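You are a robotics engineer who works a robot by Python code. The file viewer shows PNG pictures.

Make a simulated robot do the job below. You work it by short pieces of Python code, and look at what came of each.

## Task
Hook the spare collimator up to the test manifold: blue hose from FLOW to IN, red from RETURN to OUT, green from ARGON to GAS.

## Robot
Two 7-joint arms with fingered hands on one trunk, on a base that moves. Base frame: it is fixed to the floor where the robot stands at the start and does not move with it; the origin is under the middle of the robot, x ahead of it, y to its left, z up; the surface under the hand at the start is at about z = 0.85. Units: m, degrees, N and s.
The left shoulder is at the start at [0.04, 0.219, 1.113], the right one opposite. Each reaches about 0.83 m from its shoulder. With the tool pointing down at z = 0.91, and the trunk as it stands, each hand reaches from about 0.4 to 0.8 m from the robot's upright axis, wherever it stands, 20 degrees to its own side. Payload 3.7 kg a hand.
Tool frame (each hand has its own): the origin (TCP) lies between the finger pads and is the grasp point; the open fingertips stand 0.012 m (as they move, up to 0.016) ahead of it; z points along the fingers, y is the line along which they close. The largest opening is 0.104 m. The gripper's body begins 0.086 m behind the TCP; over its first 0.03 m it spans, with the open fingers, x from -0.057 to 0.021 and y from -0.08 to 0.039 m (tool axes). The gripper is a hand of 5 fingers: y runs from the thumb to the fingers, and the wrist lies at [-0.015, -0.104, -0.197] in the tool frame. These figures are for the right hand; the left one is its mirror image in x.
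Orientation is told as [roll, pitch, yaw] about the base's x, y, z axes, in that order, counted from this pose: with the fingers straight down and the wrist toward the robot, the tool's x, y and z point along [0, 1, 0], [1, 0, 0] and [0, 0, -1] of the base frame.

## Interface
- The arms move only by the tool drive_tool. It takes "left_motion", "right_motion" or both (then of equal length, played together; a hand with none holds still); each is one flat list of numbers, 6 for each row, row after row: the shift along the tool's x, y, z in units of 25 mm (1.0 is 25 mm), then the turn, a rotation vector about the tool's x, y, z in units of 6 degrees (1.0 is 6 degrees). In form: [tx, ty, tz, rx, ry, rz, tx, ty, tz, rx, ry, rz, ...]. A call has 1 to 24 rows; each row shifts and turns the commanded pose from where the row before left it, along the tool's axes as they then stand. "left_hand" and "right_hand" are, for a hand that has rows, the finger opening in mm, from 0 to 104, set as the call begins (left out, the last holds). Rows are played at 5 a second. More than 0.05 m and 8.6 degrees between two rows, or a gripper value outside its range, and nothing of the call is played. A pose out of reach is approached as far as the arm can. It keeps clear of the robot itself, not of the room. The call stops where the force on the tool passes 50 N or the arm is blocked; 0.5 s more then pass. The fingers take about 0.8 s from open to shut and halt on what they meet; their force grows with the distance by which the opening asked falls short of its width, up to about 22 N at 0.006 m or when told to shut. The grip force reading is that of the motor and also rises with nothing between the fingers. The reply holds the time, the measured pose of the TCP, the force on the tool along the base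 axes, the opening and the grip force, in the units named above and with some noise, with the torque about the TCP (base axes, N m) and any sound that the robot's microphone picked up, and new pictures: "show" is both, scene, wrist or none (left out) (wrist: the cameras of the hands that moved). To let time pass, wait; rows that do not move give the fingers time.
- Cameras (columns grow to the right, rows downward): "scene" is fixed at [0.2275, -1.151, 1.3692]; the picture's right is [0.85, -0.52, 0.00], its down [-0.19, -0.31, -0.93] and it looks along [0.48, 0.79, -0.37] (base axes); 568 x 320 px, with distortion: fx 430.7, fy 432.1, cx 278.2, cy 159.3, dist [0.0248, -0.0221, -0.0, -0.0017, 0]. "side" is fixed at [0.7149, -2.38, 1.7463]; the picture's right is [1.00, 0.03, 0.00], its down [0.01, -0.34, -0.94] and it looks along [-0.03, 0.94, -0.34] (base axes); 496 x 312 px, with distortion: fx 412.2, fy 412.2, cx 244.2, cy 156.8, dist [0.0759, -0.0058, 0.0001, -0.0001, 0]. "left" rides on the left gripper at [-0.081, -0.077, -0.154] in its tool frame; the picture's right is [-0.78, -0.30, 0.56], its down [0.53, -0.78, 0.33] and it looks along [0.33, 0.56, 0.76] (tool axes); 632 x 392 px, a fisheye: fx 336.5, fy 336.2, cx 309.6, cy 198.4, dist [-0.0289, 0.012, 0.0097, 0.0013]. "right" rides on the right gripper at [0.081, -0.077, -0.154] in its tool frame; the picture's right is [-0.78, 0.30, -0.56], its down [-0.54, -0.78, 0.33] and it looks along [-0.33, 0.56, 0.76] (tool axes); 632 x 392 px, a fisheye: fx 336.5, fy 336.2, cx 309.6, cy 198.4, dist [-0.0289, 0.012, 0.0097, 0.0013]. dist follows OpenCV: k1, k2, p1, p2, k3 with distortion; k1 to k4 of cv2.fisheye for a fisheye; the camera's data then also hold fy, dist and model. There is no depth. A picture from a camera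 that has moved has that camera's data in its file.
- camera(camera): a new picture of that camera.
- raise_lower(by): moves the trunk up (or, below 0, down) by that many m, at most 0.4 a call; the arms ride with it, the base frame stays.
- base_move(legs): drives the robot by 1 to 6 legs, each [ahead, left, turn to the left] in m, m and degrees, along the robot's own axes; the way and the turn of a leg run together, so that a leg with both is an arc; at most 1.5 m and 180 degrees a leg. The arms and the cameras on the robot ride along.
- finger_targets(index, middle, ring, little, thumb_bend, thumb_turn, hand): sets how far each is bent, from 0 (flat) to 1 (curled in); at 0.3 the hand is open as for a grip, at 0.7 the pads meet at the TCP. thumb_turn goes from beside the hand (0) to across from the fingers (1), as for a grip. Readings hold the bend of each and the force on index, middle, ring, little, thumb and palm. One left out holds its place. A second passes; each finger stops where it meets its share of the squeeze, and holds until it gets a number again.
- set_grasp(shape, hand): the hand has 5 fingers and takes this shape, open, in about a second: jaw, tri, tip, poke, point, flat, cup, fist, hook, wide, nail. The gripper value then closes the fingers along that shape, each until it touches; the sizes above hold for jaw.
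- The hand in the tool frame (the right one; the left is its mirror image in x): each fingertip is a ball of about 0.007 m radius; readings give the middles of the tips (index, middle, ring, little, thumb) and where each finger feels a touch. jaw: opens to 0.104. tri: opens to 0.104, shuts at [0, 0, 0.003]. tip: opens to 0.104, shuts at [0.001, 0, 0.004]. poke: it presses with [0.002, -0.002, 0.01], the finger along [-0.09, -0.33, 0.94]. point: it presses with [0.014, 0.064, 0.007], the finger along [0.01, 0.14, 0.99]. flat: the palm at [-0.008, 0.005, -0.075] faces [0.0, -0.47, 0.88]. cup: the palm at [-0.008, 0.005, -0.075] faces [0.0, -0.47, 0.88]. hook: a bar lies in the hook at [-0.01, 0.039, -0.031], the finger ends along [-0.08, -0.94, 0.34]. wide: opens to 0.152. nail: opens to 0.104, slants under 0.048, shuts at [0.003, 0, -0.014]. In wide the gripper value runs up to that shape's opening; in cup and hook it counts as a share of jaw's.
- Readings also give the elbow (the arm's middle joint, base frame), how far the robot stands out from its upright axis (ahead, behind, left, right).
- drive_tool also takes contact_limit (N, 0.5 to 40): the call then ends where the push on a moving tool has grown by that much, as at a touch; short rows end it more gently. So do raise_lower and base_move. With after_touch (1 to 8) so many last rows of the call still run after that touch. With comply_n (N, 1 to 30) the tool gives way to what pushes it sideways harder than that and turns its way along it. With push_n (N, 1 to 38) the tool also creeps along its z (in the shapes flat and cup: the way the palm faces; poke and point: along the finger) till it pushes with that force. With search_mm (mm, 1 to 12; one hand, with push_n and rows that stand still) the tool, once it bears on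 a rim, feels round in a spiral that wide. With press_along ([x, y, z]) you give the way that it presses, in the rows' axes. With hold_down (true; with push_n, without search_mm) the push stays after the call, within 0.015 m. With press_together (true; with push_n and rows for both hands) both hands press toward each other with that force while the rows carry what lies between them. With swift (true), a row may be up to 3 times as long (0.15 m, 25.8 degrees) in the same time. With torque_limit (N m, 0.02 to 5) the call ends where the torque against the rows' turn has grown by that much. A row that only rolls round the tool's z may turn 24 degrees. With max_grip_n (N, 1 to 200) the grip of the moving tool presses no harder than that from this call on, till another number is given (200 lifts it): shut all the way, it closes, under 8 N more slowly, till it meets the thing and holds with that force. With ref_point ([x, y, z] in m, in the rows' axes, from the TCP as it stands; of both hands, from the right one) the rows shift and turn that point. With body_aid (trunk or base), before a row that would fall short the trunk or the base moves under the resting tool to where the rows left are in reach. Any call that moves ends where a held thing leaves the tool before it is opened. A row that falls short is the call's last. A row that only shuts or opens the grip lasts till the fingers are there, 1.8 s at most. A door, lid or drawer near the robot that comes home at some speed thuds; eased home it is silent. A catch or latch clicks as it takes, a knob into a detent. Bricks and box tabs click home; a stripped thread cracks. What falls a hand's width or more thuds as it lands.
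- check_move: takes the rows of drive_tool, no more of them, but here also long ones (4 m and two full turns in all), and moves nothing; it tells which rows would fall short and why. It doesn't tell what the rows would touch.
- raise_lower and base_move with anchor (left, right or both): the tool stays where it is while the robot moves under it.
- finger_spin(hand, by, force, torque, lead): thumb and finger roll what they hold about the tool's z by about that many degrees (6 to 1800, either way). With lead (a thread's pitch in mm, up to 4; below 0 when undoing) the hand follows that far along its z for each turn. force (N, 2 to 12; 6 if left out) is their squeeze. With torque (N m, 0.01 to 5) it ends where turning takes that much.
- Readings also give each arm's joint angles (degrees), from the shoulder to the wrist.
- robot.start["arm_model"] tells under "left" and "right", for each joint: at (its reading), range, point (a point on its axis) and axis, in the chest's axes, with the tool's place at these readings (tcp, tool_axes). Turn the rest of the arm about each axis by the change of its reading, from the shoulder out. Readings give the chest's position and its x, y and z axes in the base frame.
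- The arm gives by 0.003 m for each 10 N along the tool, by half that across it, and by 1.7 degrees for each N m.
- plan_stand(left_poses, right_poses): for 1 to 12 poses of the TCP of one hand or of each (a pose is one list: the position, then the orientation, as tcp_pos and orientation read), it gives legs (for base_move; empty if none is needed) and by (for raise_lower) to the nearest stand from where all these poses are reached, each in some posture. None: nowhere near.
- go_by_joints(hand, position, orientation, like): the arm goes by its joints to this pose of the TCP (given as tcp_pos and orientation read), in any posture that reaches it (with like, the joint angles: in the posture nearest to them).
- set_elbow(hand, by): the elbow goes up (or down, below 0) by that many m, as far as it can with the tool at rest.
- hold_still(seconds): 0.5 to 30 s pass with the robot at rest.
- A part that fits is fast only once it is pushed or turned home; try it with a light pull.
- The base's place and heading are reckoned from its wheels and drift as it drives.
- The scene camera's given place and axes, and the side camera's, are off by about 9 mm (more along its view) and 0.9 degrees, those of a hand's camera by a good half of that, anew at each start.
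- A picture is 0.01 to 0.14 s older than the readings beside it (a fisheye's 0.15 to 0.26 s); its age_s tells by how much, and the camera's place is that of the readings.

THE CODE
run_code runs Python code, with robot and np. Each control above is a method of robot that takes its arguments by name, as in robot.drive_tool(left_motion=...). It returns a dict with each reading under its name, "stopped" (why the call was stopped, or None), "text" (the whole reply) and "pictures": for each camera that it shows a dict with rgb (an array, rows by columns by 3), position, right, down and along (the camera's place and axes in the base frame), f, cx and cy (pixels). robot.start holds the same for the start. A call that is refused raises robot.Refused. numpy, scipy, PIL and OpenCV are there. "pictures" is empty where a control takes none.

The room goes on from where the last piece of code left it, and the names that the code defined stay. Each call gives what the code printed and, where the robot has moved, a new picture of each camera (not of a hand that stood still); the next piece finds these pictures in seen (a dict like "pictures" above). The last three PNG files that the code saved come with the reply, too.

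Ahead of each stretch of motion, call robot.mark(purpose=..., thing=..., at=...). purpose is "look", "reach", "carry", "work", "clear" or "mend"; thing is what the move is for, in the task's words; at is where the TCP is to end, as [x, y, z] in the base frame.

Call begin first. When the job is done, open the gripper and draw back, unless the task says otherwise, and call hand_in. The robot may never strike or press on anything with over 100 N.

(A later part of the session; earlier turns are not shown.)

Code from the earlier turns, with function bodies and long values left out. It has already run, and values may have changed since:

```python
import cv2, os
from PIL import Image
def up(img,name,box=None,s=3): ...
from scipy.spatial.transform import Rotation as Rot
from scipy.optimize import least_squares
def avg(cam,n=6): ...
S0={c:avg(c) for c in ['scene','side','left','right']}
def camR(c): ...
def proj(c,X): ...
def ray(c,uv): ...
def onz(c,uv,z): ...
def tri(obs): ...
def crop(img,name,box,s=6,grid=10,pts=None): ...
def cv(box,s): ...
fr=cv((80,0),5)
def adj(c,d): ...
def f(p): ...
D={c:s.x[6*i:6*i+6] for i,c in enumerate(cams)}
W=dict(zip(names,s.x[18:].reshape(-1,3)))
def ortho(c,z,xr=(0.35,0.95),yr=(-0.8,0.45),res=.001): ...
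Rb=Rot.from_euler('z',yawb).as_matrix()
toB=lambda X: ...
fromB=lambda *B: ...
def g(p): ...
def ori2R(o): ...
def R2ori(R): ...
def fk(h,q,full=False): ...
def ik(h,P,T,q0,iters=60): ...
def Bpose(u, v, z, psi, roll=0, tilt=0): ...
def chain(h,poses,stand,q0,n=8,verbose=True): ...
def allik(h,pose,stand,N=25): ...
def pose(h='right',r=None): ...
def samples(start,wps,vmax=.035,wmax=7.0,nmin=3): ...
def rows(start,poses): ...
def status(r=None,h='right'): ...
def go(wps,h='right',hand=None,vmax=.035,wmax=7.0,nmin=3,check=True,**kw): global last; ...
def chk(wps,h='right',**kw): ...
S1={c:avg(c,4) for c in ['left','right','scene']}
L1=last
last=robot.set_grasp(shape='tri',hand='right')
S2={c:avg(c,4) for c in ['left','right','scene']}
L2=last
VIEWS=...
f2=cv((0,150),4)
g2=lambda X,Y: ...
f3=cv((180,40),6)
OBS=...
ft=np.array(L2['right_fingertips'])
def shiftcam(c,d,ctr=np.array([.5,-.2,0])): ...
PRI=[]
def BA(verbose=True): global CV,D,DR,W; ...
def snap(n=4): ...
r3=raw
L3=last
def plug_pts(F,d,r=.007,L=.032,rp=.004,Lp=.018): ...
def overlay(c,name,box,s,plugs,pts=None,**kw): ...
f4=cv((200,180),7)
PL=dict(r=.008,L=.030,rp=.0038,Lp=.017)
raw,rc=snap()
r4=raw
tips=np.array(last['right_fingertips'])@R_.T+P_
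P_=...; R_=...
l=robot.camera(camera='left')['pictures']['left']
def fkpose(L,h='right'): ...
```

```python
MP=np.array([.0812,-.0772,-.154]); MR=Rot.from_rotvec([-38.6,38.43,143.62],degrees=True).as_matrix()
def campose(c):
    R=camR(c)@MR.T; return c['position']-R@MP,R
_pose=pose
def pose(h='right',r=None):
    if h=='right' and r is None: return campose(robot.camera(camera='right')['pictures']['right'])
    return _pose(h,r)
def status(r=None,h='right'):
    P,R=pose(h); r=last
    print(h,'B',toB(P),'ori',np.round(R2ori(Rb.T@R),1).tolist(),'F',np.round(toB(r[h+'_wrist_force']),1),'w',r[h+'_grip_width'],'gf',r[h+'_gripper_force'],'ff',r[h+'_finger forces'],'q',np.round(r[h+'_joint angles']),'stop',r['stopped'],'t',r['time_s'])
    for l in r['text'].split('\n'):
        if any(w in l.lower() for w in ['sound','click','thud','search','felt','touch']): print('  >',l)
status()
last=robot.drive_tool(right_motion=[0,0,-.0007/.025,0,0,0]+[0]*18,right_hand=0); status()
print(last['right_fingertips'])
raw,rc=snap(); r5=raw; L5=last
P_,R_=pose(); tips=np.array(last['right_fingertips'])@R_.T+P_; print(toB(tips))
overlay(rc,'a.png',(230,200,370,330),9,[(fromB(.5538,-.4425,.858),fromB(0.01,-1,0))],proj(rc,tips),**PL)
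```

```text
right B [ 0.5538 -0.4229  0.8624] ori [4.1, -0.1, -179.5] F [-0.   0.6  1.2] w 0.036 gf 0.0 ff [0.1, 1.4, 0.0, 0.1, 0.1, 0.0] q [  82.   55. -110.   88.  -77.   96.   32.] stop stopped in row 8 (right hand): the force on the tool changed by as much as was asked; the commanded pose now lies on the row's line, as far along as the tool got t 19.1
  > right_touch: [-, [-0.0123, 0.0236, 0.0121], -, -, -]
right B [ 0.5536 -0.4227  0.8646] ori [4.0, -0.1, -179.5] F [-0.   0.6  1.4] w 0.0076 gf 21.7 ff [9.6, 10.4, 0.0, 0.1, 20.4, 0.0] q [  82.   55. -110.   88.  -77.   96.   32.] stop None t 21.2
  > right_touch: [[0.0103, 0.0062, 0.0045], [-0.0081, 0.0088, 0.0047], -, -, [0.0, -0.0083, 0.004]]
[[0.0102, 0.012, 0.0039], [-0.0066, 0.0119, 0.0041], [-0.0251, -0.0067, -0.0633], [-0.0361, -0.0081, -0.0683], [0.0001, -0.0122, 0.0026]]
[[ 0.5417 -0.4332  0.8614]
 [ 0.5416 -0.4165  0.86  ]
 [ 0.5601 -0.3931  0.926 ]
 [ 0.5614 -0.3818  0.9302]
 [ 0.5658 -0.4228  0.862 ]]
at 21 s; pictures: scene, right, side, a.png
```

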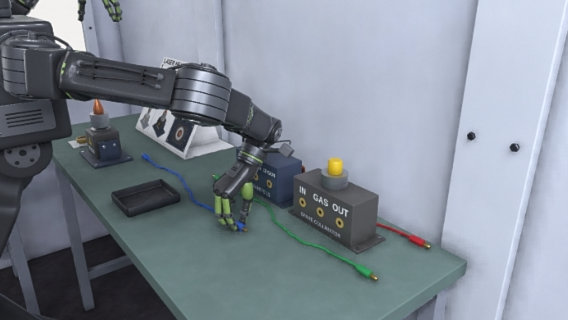

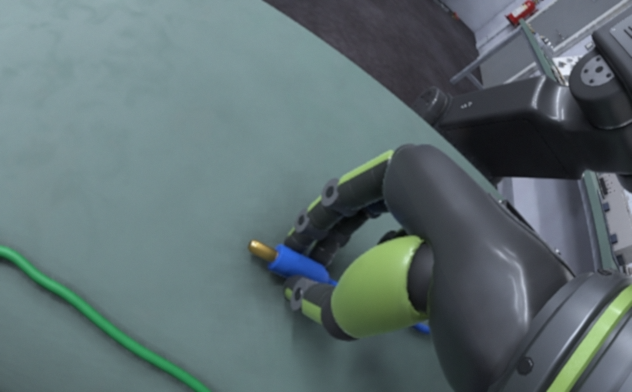

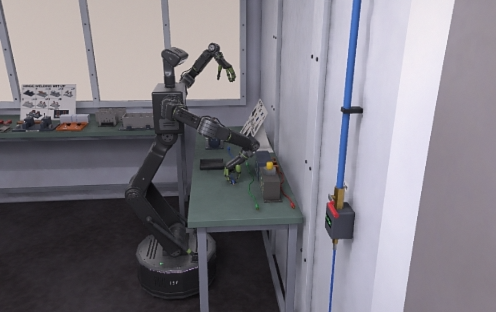

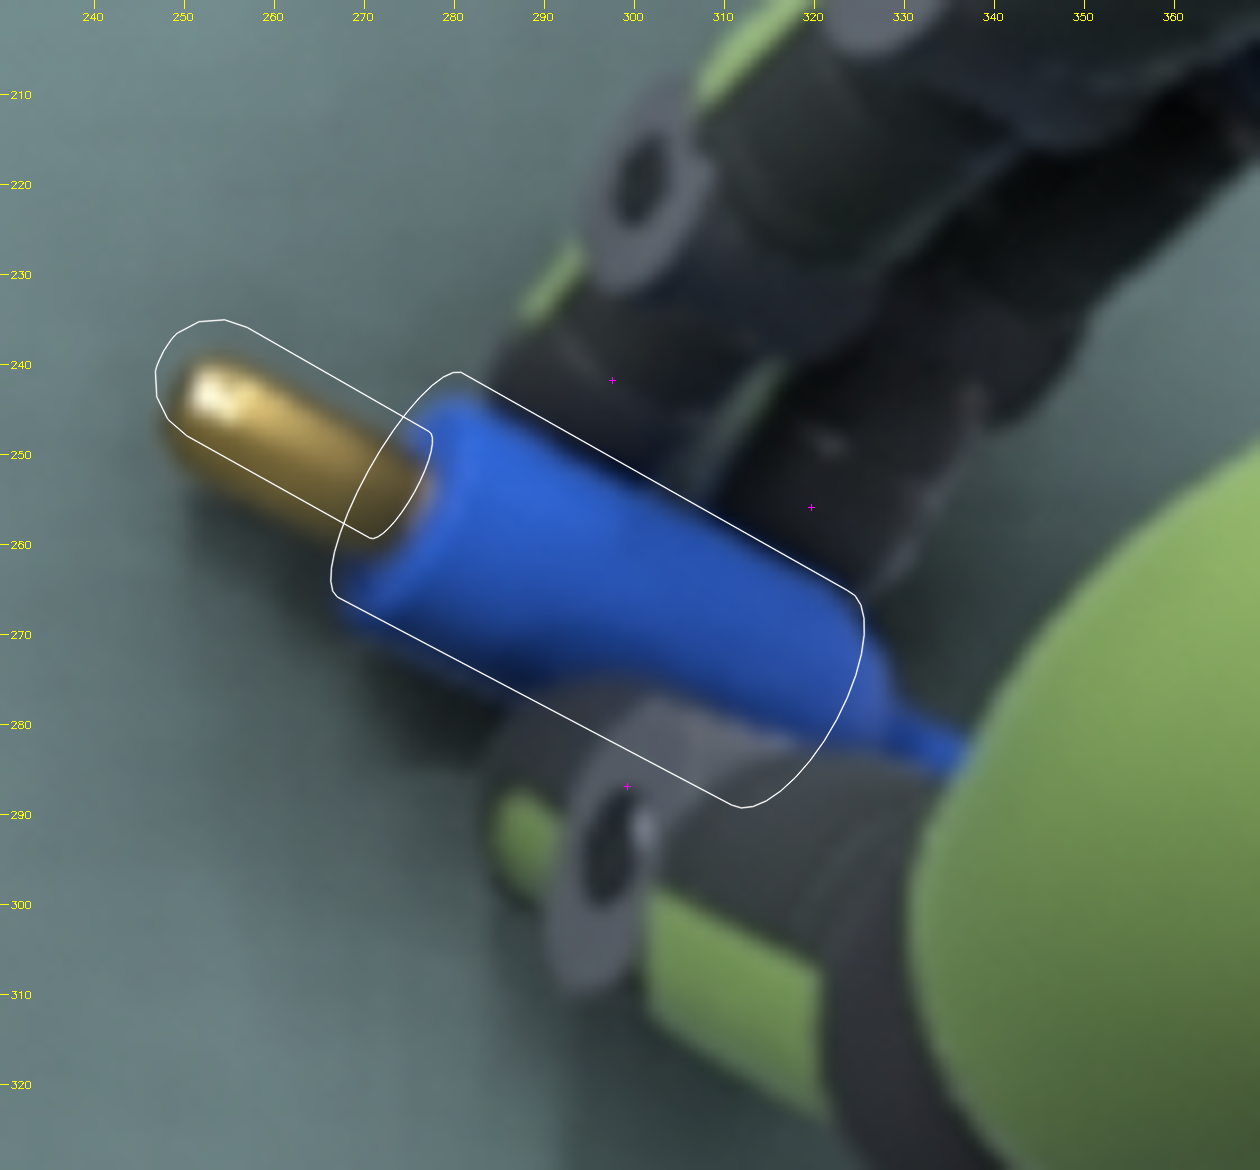

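```python
f5=cv((230,200),9)
VIEWS['r3']=('right',r3,False); VIEWS['r4']=('right',r4,False)
OBS+=[('r3','bR_front',f4(420,575),.5),('r4','bR_front',f5(417,490),.5),('r3','bR_ball',f4(292,497),.6),('r4','bR_ball',f5(243,385),.6),('r2','bR_ball',f2(789,487),.6)]
PRI+=[('bR_front',np.array([0,0,1.]),.857,.0008),('bR_ball',np.array([0,0,1.]),.857,.001)]
P2,R2=campose(S2['right'])
FIX=[('r2',P2+R2@ft[0],f2(1288,134),2),('r2',P2+R2@ft[1],f2(1366,193),2),('r2',P2+R2@ft[4],f2(1076,871),3.),
     ('s0',P2+R2@ft[0],f3(203,842),.8),('s0',P2+R2@ft[1],f3(167,833),.8),('s0',P2+R2@ft[4],f3(468,745),.8)]
P5,R5=campose(r5); FIX.append(('r5',P5+R5@np.array([.0195,0,.0075]),f5(403,510),2.5)); VIEWS['r5']=('right',r5,False)
BA()
robot.mark(purpose='carry',thing='blue hose to IN',at=[float(x) for x in fromB(.67,-.4914,.902)])
P_,R_=pose(); b=toB(P_)
go([Bpose(b[0],b[1]-.005,.895,-172,tilt=4),Bpose(.575,-.47,.915,-125,tilt=4),Bpose(.615,-.4914,.904,-90,tilt=4)],vmax=.02)
raw,rc=snap(); r6=raw; L6=last
crop(raw['rgb'],'a.png',(0,100,400,392),4,20,proj(rc,[W[k] for k in ['IN','GAS','OUT','ARGON','c_fl','m_fr','c_s1','m_s2']]))
```

```text
scene [-0.0003  0.0047  0.0097 -0.0035 -0.0023  0.0112] [0.0033 0.0035 0.0037 0.0038 0.0032 0.0039]
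right [ 0.001  -0.0038  0.0015  0.0016 -0.0014 -0.0053] [0.0009 0.001  0.0012 0.0028 0.0027 0.0024]
left [-0.0016 -0.0007 -0.0003  0.0026 -0.0061 -0.0095] [0.0018 0.0017 0.0017 0.0026 0.0025 0.0025]
drift [ 0.0007 -0.0058 -0.0044] cost 31.2
FLOW [ 0.6911 -0.2413  0.8968] [0.0009 0.0009 0.0013]
RETURN [ 0.6909 -0.3013  0.8968] [0.0009 0.0009 0.0013]
ARGON [ 0.691  -0.3613  0.8968] [0.0009 0.0009 0.0013]
IN [ 0.6909 -0.4916  0.8968] [0.0009 0.0009 0.0013]
GAS [ 0.691  -0.5516  0.8968] [0.0009 0.0009 0.0013]
OUT [ 0.691  -0.6116  0.8968] [0.0011 0.001  0.0013]
bR_back [ 0.553  -0.406   0.8588] [0.001  0.001  0.0017]
bR_ball [ 0.5529 -0.455   0.857 ] [0.0008 0.0007 0.001 ]
bR_front [ 0.5533 -0.442   0.8571] [0.0008 0.0007 0.0007]
bR_tip [ 0.5534 -0.4579  0.858 ] [0.001  0.0009 0.0017]
c_bl [ 0.771  -0.4582  0.9499] [0.002  0.0014 0.002 ]
c_br [ 0.7715 -0.6455  0.9495] [0.002  0.0016 0.0019]
c_fl [ 0.6919 -0.4595  0.9507] [0.0013 0.0011 0.0016]
c_s1 [ 0.6974 -0.4458  0.8562] [0.0024 0.0015 0.0031]
c_s2 [ 0.6979 -0.6586  0.8532] [0.0016 0.0016 0.0019]
gL_back [ 0.6521 -0.1894  0.8558] [0.002  0.0017 0.0029]
gL_front [ 0.6498 -0.1544  0.8575] [0.002  0.0017 0.0029]
gL_tip [ 0.6508 -0.1389  0.8572] [0.0016 0.0015 0.0022]
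m_bl [ 0.7699 -0.207   0.9505] [0.0019 0.0014 0.0021]
m_br [ 0.7701 -0.3956  0.9504] [0.0016 0.0012 0.0018]
m_fl [ 0.692  -0.2091  0.9511] [0.0015 0.0012 0.0018]
m_fr [ 0.6919 -0.3968  0.9503] [0.0013 0.0011 0.0016]
m_s0 [ 0.7738 -0.1969  0.8505] [0.0023 0.0016 0.003 ]
m_s1 [ 0.7004 -0.1959  0.8524] [0.0015 0.0012 0.0021]
m_s2 [ 0.699  -0.4074  0.8535] [0.0014 0.0012 0.0019]
rL_tip [ 0.8179 -0.1358  0.8574] [0.0026 0.0017 0.0029]
bad []
fix [array([-0. ,  0.3]), array([ 1.5, -0.7]), array([ 0.6, -2.8]), array([0.4, 0.2]), array([ 1.2, -0.5]), array([-0.9,  0.6]), array([-0.6, -2.7])]
right B [ 0.6155 -0.4922  0.9036] ori [4.0, -0.3, -90.4] F [ 0.7  0.5 -0.8] w 0.0068 gf 22.5 ff [11.2, 9.2, 0.1, 0.0, 21.0, 0.0] q [  94.   65. -120.  109. -125.   91.  -37.] stop None t 24.6
  > right_touch: [[0.0098, 0.0072, 0.0043], [-0.0069, 0.0061, 0.0039], -, -, [0.0026, -0.0088, 0.0043]]
at 25 s; pictures: scene, right, side, a.png
```

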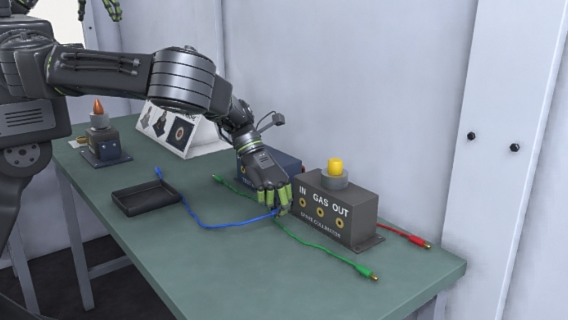

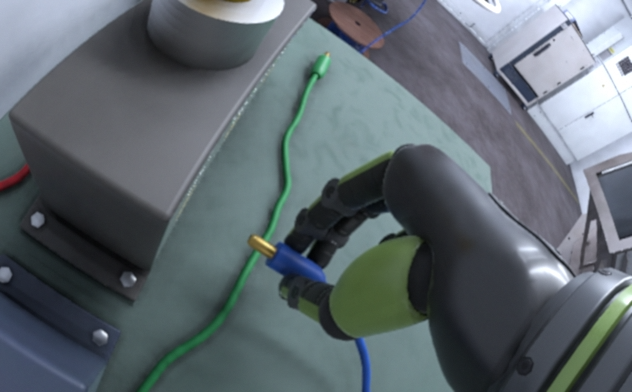

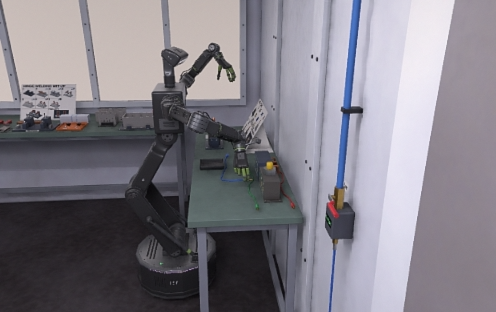

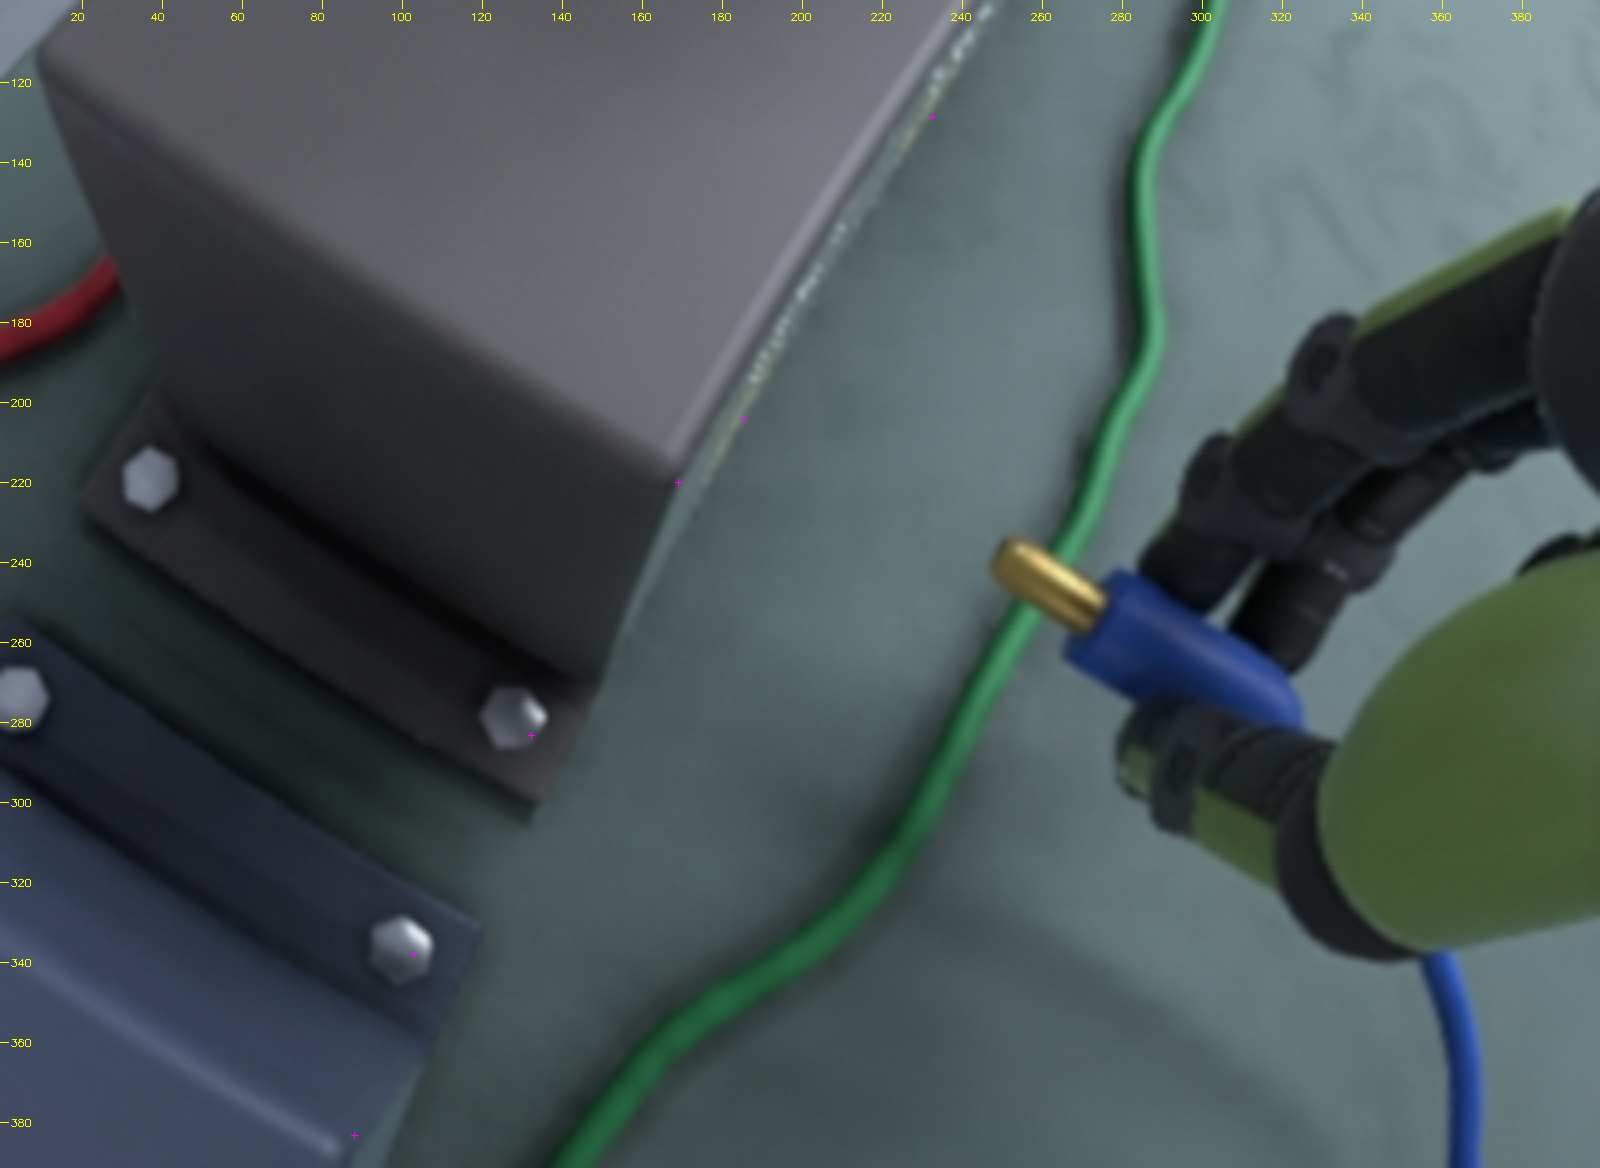

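```python
im=r6['rgb'].astype(float); 
e=np.clip((im-60)*2.2,0,255).astype(np.uint8)
crop(e,'a.png',(150,40,300,250),6,10,proj(rc,[W[k] for k in ['IN','GAS','OUT']]))
a=crop(r5['rgb'],None,(235,215,345,305),7); b=crop(r6['rgb'],None,(235,215,345,305),7); Image.fromarray(np.hstack([a,b])).save('b.png')
s6=avg('scene',4); P6,R6=campose(r6)
crop(s6['rgb'],'c.png',(240,170,330,240),12,10,proj(CV['s0'],[P6+R6@[.0365,0,.0075],W['IN']]+list(np.array(last['right_fingertips'])[[0,1,4]]@R6.T+P6)))
```

```text
at 25 s; pictures: a.png, b.png, c.png
```

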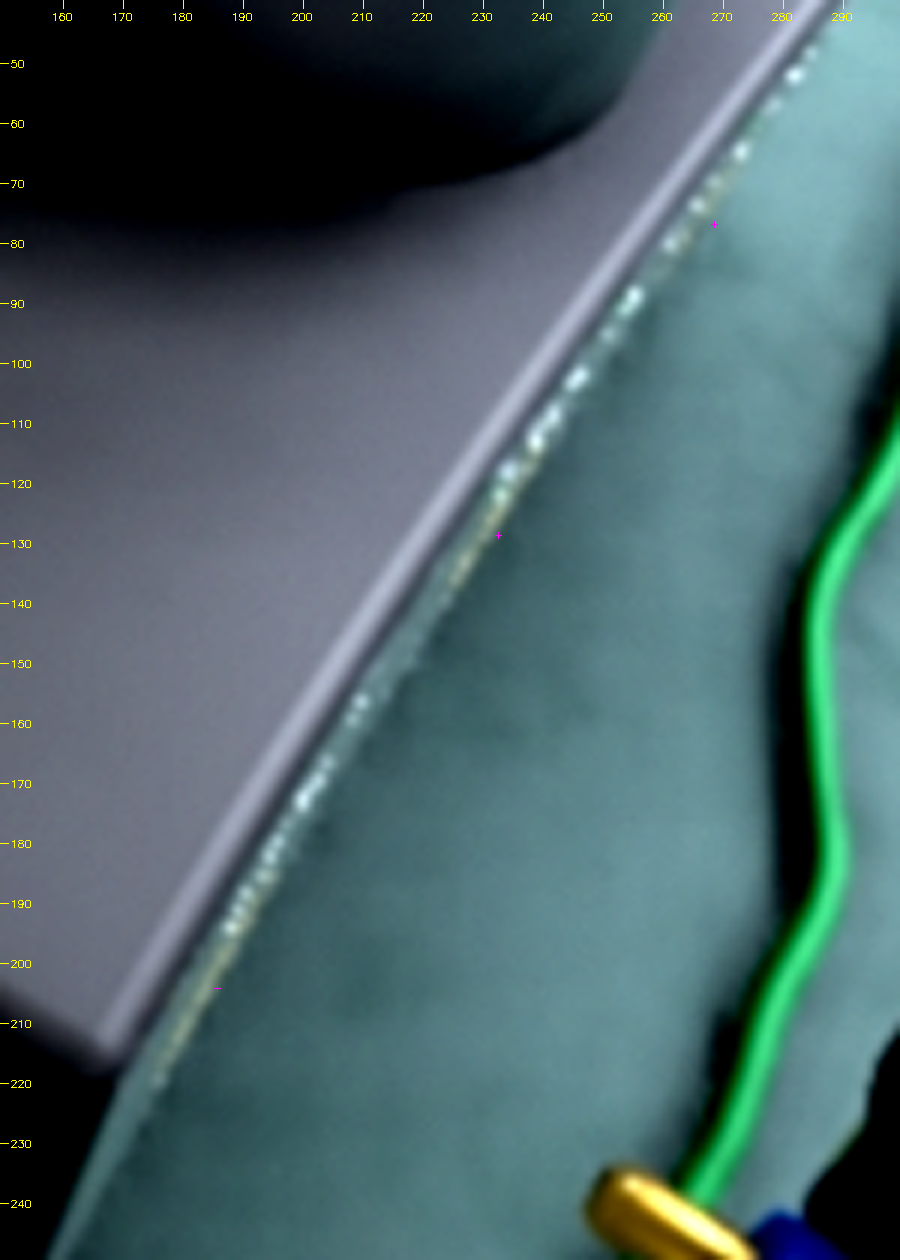

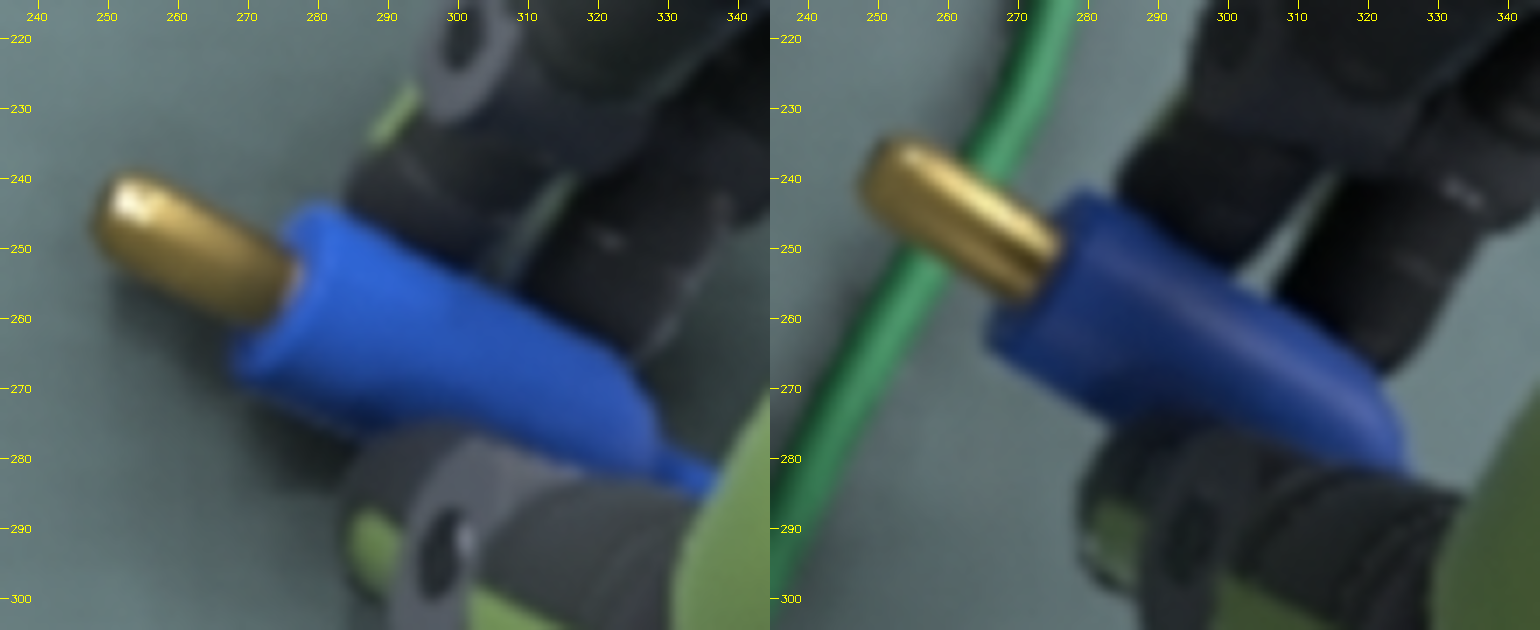

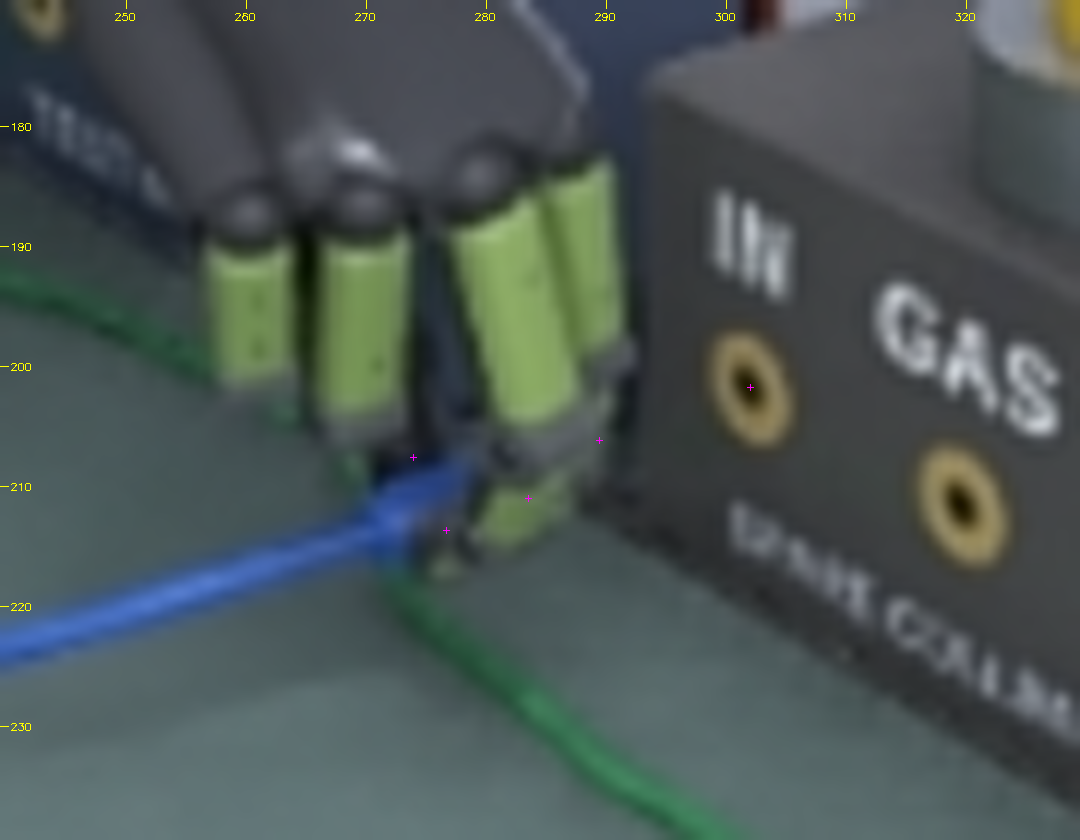

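```python
f6=cv((0,100),4); f7=cv((150,40),6)
VIEWS['r6']=('right',r6,False)
OBS+=[('r6','c_s1',f6(513,716),.6),('r6','m_s2',f6(401,949),.6),('r6','c_s0',f6(150,479),.6),('r6','m_s3',f6(18,698),.8),('r0','c_s0',fr(938,472),.6),('r0','m_s3',fr(850,419),.7),
('r6','c_fl',f6(670,474),1.5),('r6','c_bl',f6(38,62),1.5),('r6','IN',f7(211,977),1.2),('r6','GAS',f7(493,522),1.2),('r6','OUT',f7(705,210),1.5)]
OBS=[o for o in OBS]
OBS=[(o[0],o[1],o[2],1.0) if (o[1] in('c_s1','m_s2') and o[0]!='r6') else o for o in OBS]
BA()
def inhand(c,uvF,uvB,L,zprior=.006,tilt=4,show=True):
    # plug pose in tool frame from front centre and pin-ball centre pixels + fingertip readings
    cc=adj(c,D['right']); P,R=campose(c); t=np.array(L['right_fingertips'])
    def parts(p):
        d=np.array([np.cos(p[4])*np.cos(p[3]),np.sin(p[3])*np.cos(p[4]),np.sin(p[4])]); return p[:3],d
    def f(p):
        F,d=parts(p); yat=lambda x:F[1]+(x-F[0])*d[1]/d[0]; zat=lambda x:F[2]+(x-F[0])*d[2]/d[0]
        r=list((proj(cc,P+R@F)[0]-uvF)/.7)+list((proj(cc,P+R@(F+.0132*d))[0]-uvB)/.7)
        gi=t[0,1]-yat(t[0,0]); gm=t[1,1]-yat(t[1,0]); gt=yat(t[4,0])-t[4,1]
        r+=[((gi+gm)/2-gt)/2/.0008,(gi-gm)/.001,(zat(0.002)-zprior)/.0012,(p[4]-np.radians(tilt))/np.radians(2)]
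        return r
    s=least_squares(f,[.02,0,.007,0,.07],x_scale=.001); F,d=parts(s.x)
    if show: print('front',np.round(F,4),'yaw %.1f pitch %.1f'%tuple(np.degrees(s.x[3:])),'tip',np.round(F+.017*d,4),np.round(s.fun,1))
    return F,d
f8=cv((235,215),7)
print(L5['right_fingertips']); F5,d5=inhand(r5,f8(275,288),f8(137,222),L5)
print(L6['right_fingertips']); F6,d6=inhand(r6,f8(1040-770,267),f8(905-770,183),L6)
rc=adj(r6,D['right']); overlay(rc,'a.png',(230,200,370,330),9,[(P6+R6@F6,R6@d6)],**PL)
```

```text
scene [-0.0007  0.0048  0.009  -0.0034 -0.0022  0.0107] [0.0033 0.0034 0.0034 0.0036 0.0031 0.0037]
right [ 0.0011 -0.0034  0.0013  0.0016 -0.0014 -0.0055] [0.0007 0.0008 0.001  0.0025 0.0023 0.0023]
left [-0.0014 -0.0004 -0.0006  0.0027 -0.0061 -0.0097] [0.0017 0.0017 0.0017 0.0025 0.0025 0.0024]
drift [ 0.0013 -0.0056 -0.0035] cost 32.2
FLOW [ 0.6913 -0.2411  0.8968] [0.0008 0.0007 0.0011]
RETURN [ 0.6912 -0.3011  0.8969] [0.0008 0.0007 0.0011]
ARGON [ 0.6913 -0.3611  0.8968] [0.0007 0.0007 0.0011]
IN [ 0.6914 -0.4914  0.8969] [0.0007 0.0007 0.0011]
GAS [ 0.6916 -0.5515  0.8969] [0.0007 0.0007 0.0011]
OUT [ 0.6918 -0.6115  0.8968] [0.0008 0.0007 0.0011]
bR_back [ 0.5534 -0.4059  0.8588] [0.0009 0.0009 0.0017]
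bR_ball [ 0.5534 -0.4548  0.857 ] [0.0007 0.0006 0.001 ]
bR_front [ 0.5537 -0.4418  0.8572] [0.0006 0.0006 0.0007]
bR_tip [ 0.5538 -0.4578  0.858 ] [0.0009 0.0008 0.0017]
c_bl [ 0.7705 -0.4579  0.95  ] [0.0016 0.0009 0.0017]
c_br [ 0.7722 -0.6452  0.9496] [0.0018 0.0014 0.0017]
c_fl [ 0.6925 -0.4592  0.9507] [0.0008 0.0008 0.0013]
c_s0 [ 0.7709 -0.4459  0.8541] [0.0017 0.0008 0.0032]
c_s1 [ 0.7008 -0.447   0.8528] [0.0008 0.0008 0.0025]
c_s2 [ 0.6986 -0.6584  0.8533] [0.0015 0.0015 0.0018]
gL_back [ 0.6522 -0.1892  0.8558] [0.002  0.0015 0.0028]
gL_front [ 0.65   -0.1542  0.8575] [0.002  0.0016 0.0029]
gL_tip [ 0.6509 -0.1388  0.8572] [0.0015 0.0014 0.0021]
m_bl [ 0.7701 -0.2067  0.9506] [0.0018 0.0012 0.002 ]
m_br [ 0.7705 -0.3953  0.9505] [0.0015 0.001  0.0016]
m_fl [ 0.6922 -0.2089  0.9511] [0.0014 0.001  0.0017]
m_fr [ 0.6923 -0.3966  0.9504] [0.0012 0.0009 0.0015]
m_s0 [ 0.7738 -0.1965  0.8506] [0.0022 0.0014 0.0029]
m_s1 [ 0.7005 -0.1957  0.8525] [0.0014 0.001  0.002 ]
m_s2 [ 0.7004 -0.4066  0.8531] [0.0007 0.0007 0.002 ]
m_s3 [ 0.7709 -0.4058  0.8538] [0.0017 0.0009 0.0034]
rL_tip [ 0.8179 -0.1354  0.8575] [0.0025 0.0016 0.0028]
bad []
fix [array([-0. , -0.2]), array([ 1.5, -1.2]), array([ 0.5, -3.6]), array([0.3, 0.2]), array([ 1.1, -0.5]), array([-1. ,  0.7]), array([-0.7, -3.4])]
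[[0.0102, 0.012, 0.0039], [-0.0066, 0.0119, 0.0041], [-0.0251, -0.0067, -0.0633], [-0.0361, -0.0081, -0.0683], [0.0001, -0.0122, 0.0026]]
front [ 0.0181 -0.0015  0.0077] yaw -3.5 pitch 4.2 tip [ 0.0351 -0.0026  0.009 ] [ 0.8  0.4 -0.6 -0.6  0.4  1.1  0.5  0.1]
[[0.0102, 0.012, 0.0039], [-0.0072, 0.0098, 0.0043], [-0.0247, -0.0037, -0.0656], [-0.0363, -0.0056, -0.0707], [0.0026, -0.013, 0.0027]]
front [ 0.0194 -0.0002  0.0078] yaw 3.6 pitch 4.5 tip [0.0363 0.0009 0.0091] [ 0.3  0.3 -0.2 -0.5  0.4  1.1  0.3  0.3]
at 25 s; pictures: a.png
```

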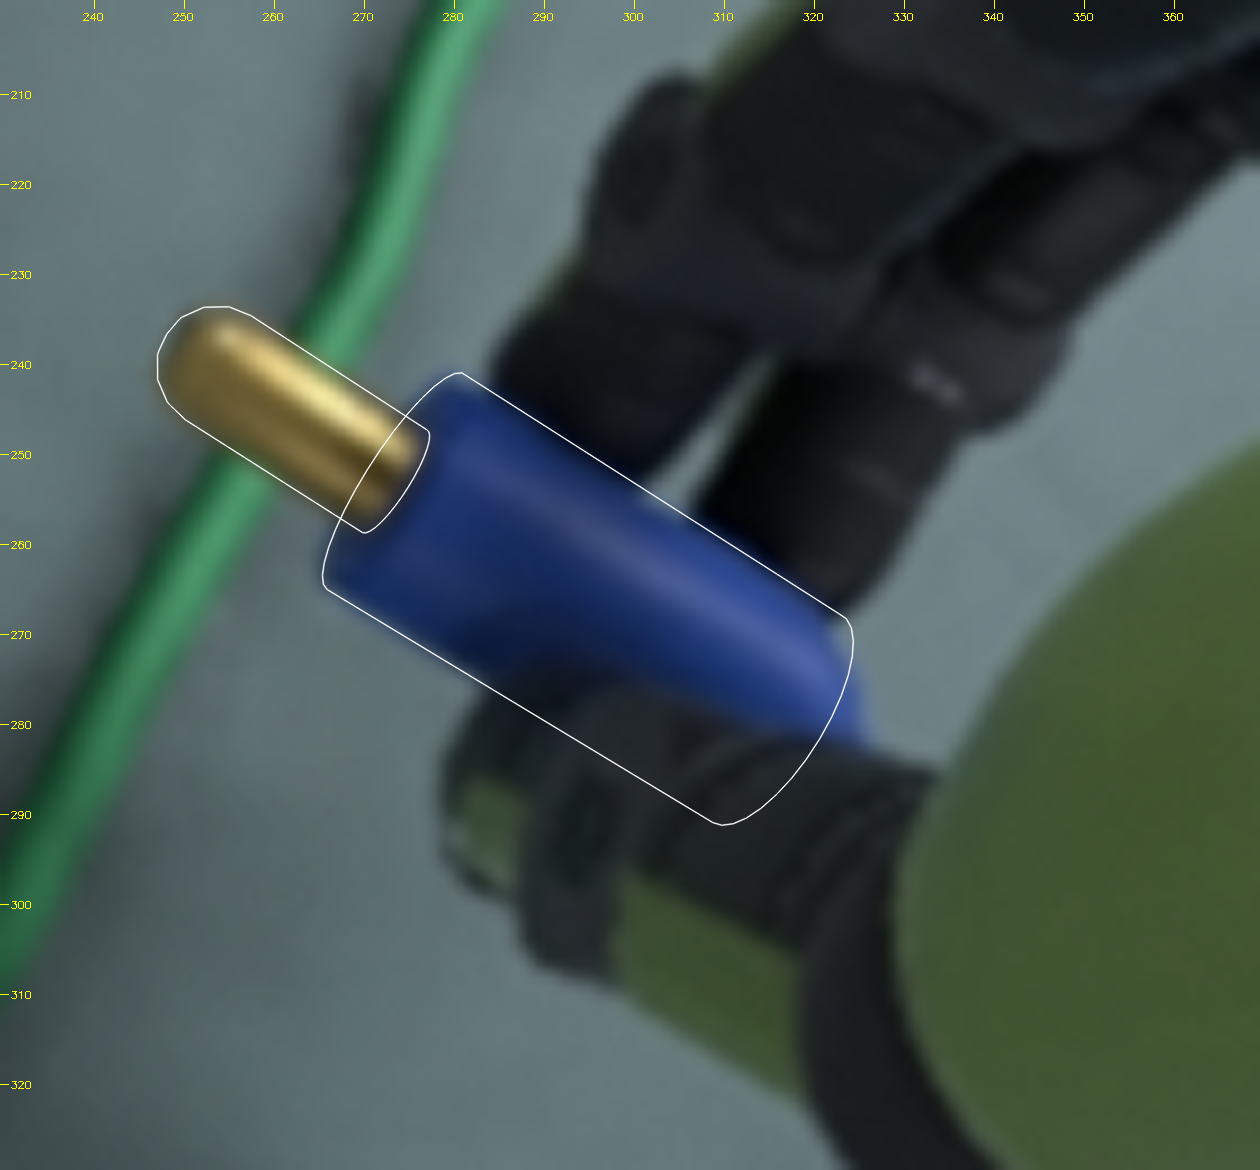

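```python
AX=fromB(1,-0.001,0); AX/=np.linalg.norm(AX)
def inspose(sock,F,d,gap,dv=0,dz=0):
    # hand pose with the plug's front 'gap' before the socket face
    y=np.array([0,1.,0]); y=y-d*(y@d); y/=np.linalg.norm(y); T=np.array([d,y,np.cross(d,y)]).T
    yb=np.cross(AX,[0,0,1.]); Bm=np.array([AX,yb,np.cross(AX,yb)]).T
    R=Bm@T.T; return W[sock]+fromB(0,dv,dz)-gap*AX-R@F,R
def gapnow(sock,F,d):
    P,R=pose(); print('front rel socket',toB(P+R@F-W[sock]),'tip',toB(P+R@(F+.017*d)-W[sock]))
go([inspose('IN',F6,d6,.023)],vmax=.012); gapnow('IN',F6,d6)
robot.mark(purpose='work',thing='blue hose into IN',at=[float(x) for x in inspose('IN',F6,d6,0)[0]])
go([inspose('IN',F6,d6,.0)],vmax=.003,contact_limit=3.0); gapnow('IN',F6,d6)
```

```text
right B [ 0.6493 -0.4925  0.9021] ori [4.6, 0.1, -86.2] F [-0.9 -0.3 -0.6] w 0.0069 gf 22.2 ff [11.5, 8.6, 0.0, 0.1, 20.6, 0.0] q [  93.   62. -119.  103. -125.   86.  -43.] stop None t 26.0
  > right_touch: [[0.0106, 0.0064, 0.0047], [-0.0062, 0.0059, 0.005], -, -, [0.0021, -0.0085, 0.0041]]
front rel socket [-0.0222  0.0005 -0.001 ] tip [-0.0052  0.0005 -0.0009]
right B [ 0.6556 -0.4937  0.9013] ori [4.5, 0.1, -86.2] F [-1.4 -0.  -0.4] w 0.0068 gf 22.3 ff [11.3, 8.8, 0.0, 0.0, 20.5, 0.1] q [  93.   61. -119.  101. -125.   86.  -43.] stop stopped in row 5 (right hand): the force on the tool changed by as much as was asked; the commanded pose now lies on the row's line, as far along as the tool got t 27.6
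  > right_touch: [[0.0105, 0.0065, 0.005], [-0.0087, 0.0059, 0.0055], -, -, [0.0014, -0.0092, 0.0045]]
front rel socket [-0.016  -0.0007 -0.0018] tip [ 0.001  -0.0006 -0.0018]
at 28 s; pictures: scene, right, side
```

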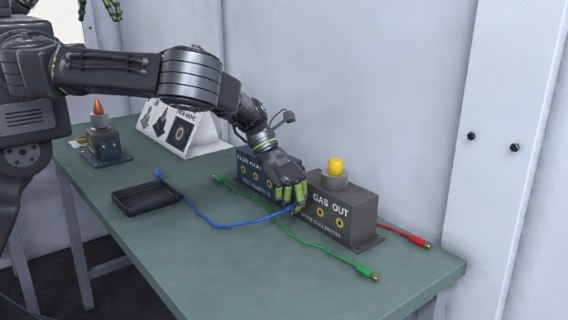

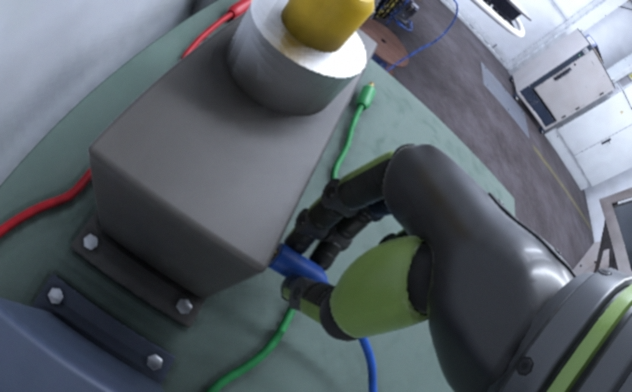

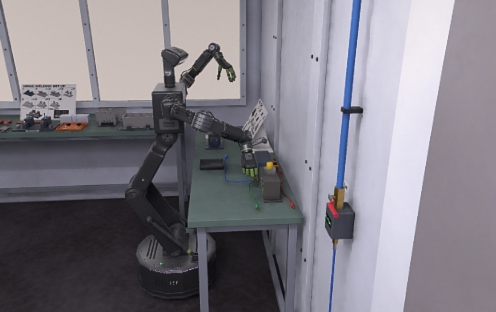

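```python
go([inspose('IN',F6,d6,.0165),inspose('IN',F6,d6,.0)],vmax=.002,contact_limit=4.0); gapnow('IN',F6,d6)
print(toB(last['right_wrist_torque']))
```

```text
right B [ 0.6555 -0.4893  0.9041] ori [4.7, -0.1, -86.8] F [-3.1 -1.   0.2] w 0.0071 gf 22.0 ff [11.3, 9.6, 0.0, 0.1, 20.4, 0.0] q [  93.   61. -118.  101. -125.   87.  -43.] stop stopped in row 9 (right hand): the force on the tool changed by as much as was asked; the commanded pose now lies on the row's line, as far along as the tool got t 29.8
  > right_touch: [[0.0091, 0.0066, 0.0053], [-0.0086, 0.0072, 0.0051], -, -, [-0.0006, -0.0082, 0.004]]
front rel socket [-0.016   0.0035  0.0011] tip [0.001  0.0033 0.0011]
[ 0.0121  0.0188 -0.02  ]
at 30 s; pictures: scene, right, side
```

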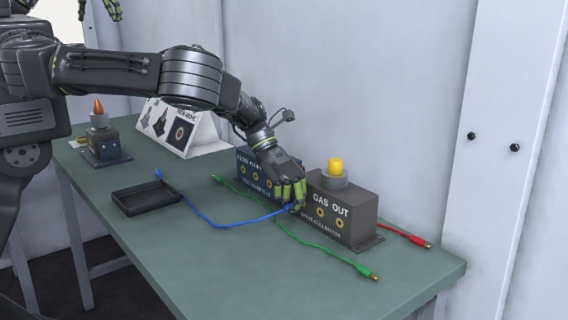

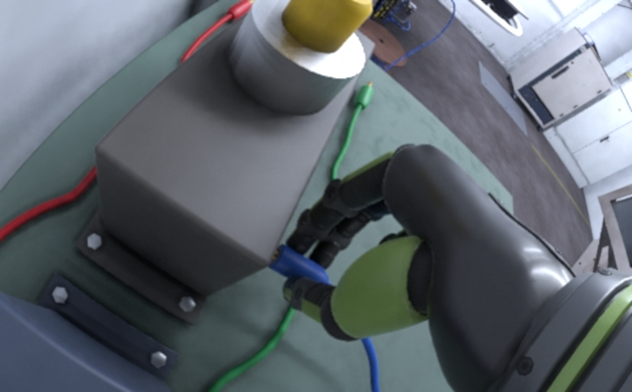

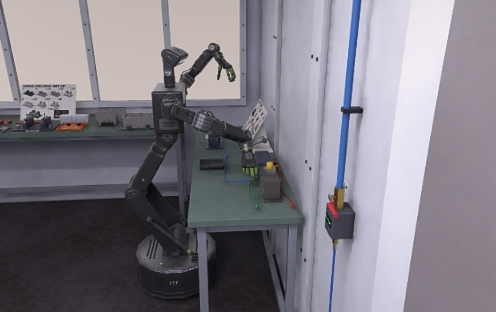

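```python
raw,rc=snap(); r7=raw; L7=last
print(toB(last['right_tcp_pos']),toB(campose(raw)[0]),toB(fkpose(last)[0]))
crop(raw['rgb'],'a.png',(20,120,360,392),4,20,proj(rc,[W[k] for k in ['IN','c_fl','c_bl','m_fr','c_s1','m_s2','c_s0','m_s3']]))
s7=avg('scene',4); P7,R7=campose(r7)
crop(s7['rgb'],'c.png',(260,170,350,240),12,10,proj(CV['s0'],[W['IN']]+list(np.array(last['right_fingertips'])[[0,1,4]]@R7.T+P7)))
print(os.listdir('pics')[-10:])
```

```text
[ 0.6554 -0.4894  0.9024] [ 0.6555 -0.4893  0.9041] [ 0.6545 -0.4875  0.9061]
['092_right.json', '013_side.png', '001_scene.json', '025_right.png', '000_right.json', '043_scene.png', '000_side.png', '031_right.json', '092_scene.json', '069_right.png']
at 30 s; pictures: a.png, c.png
```

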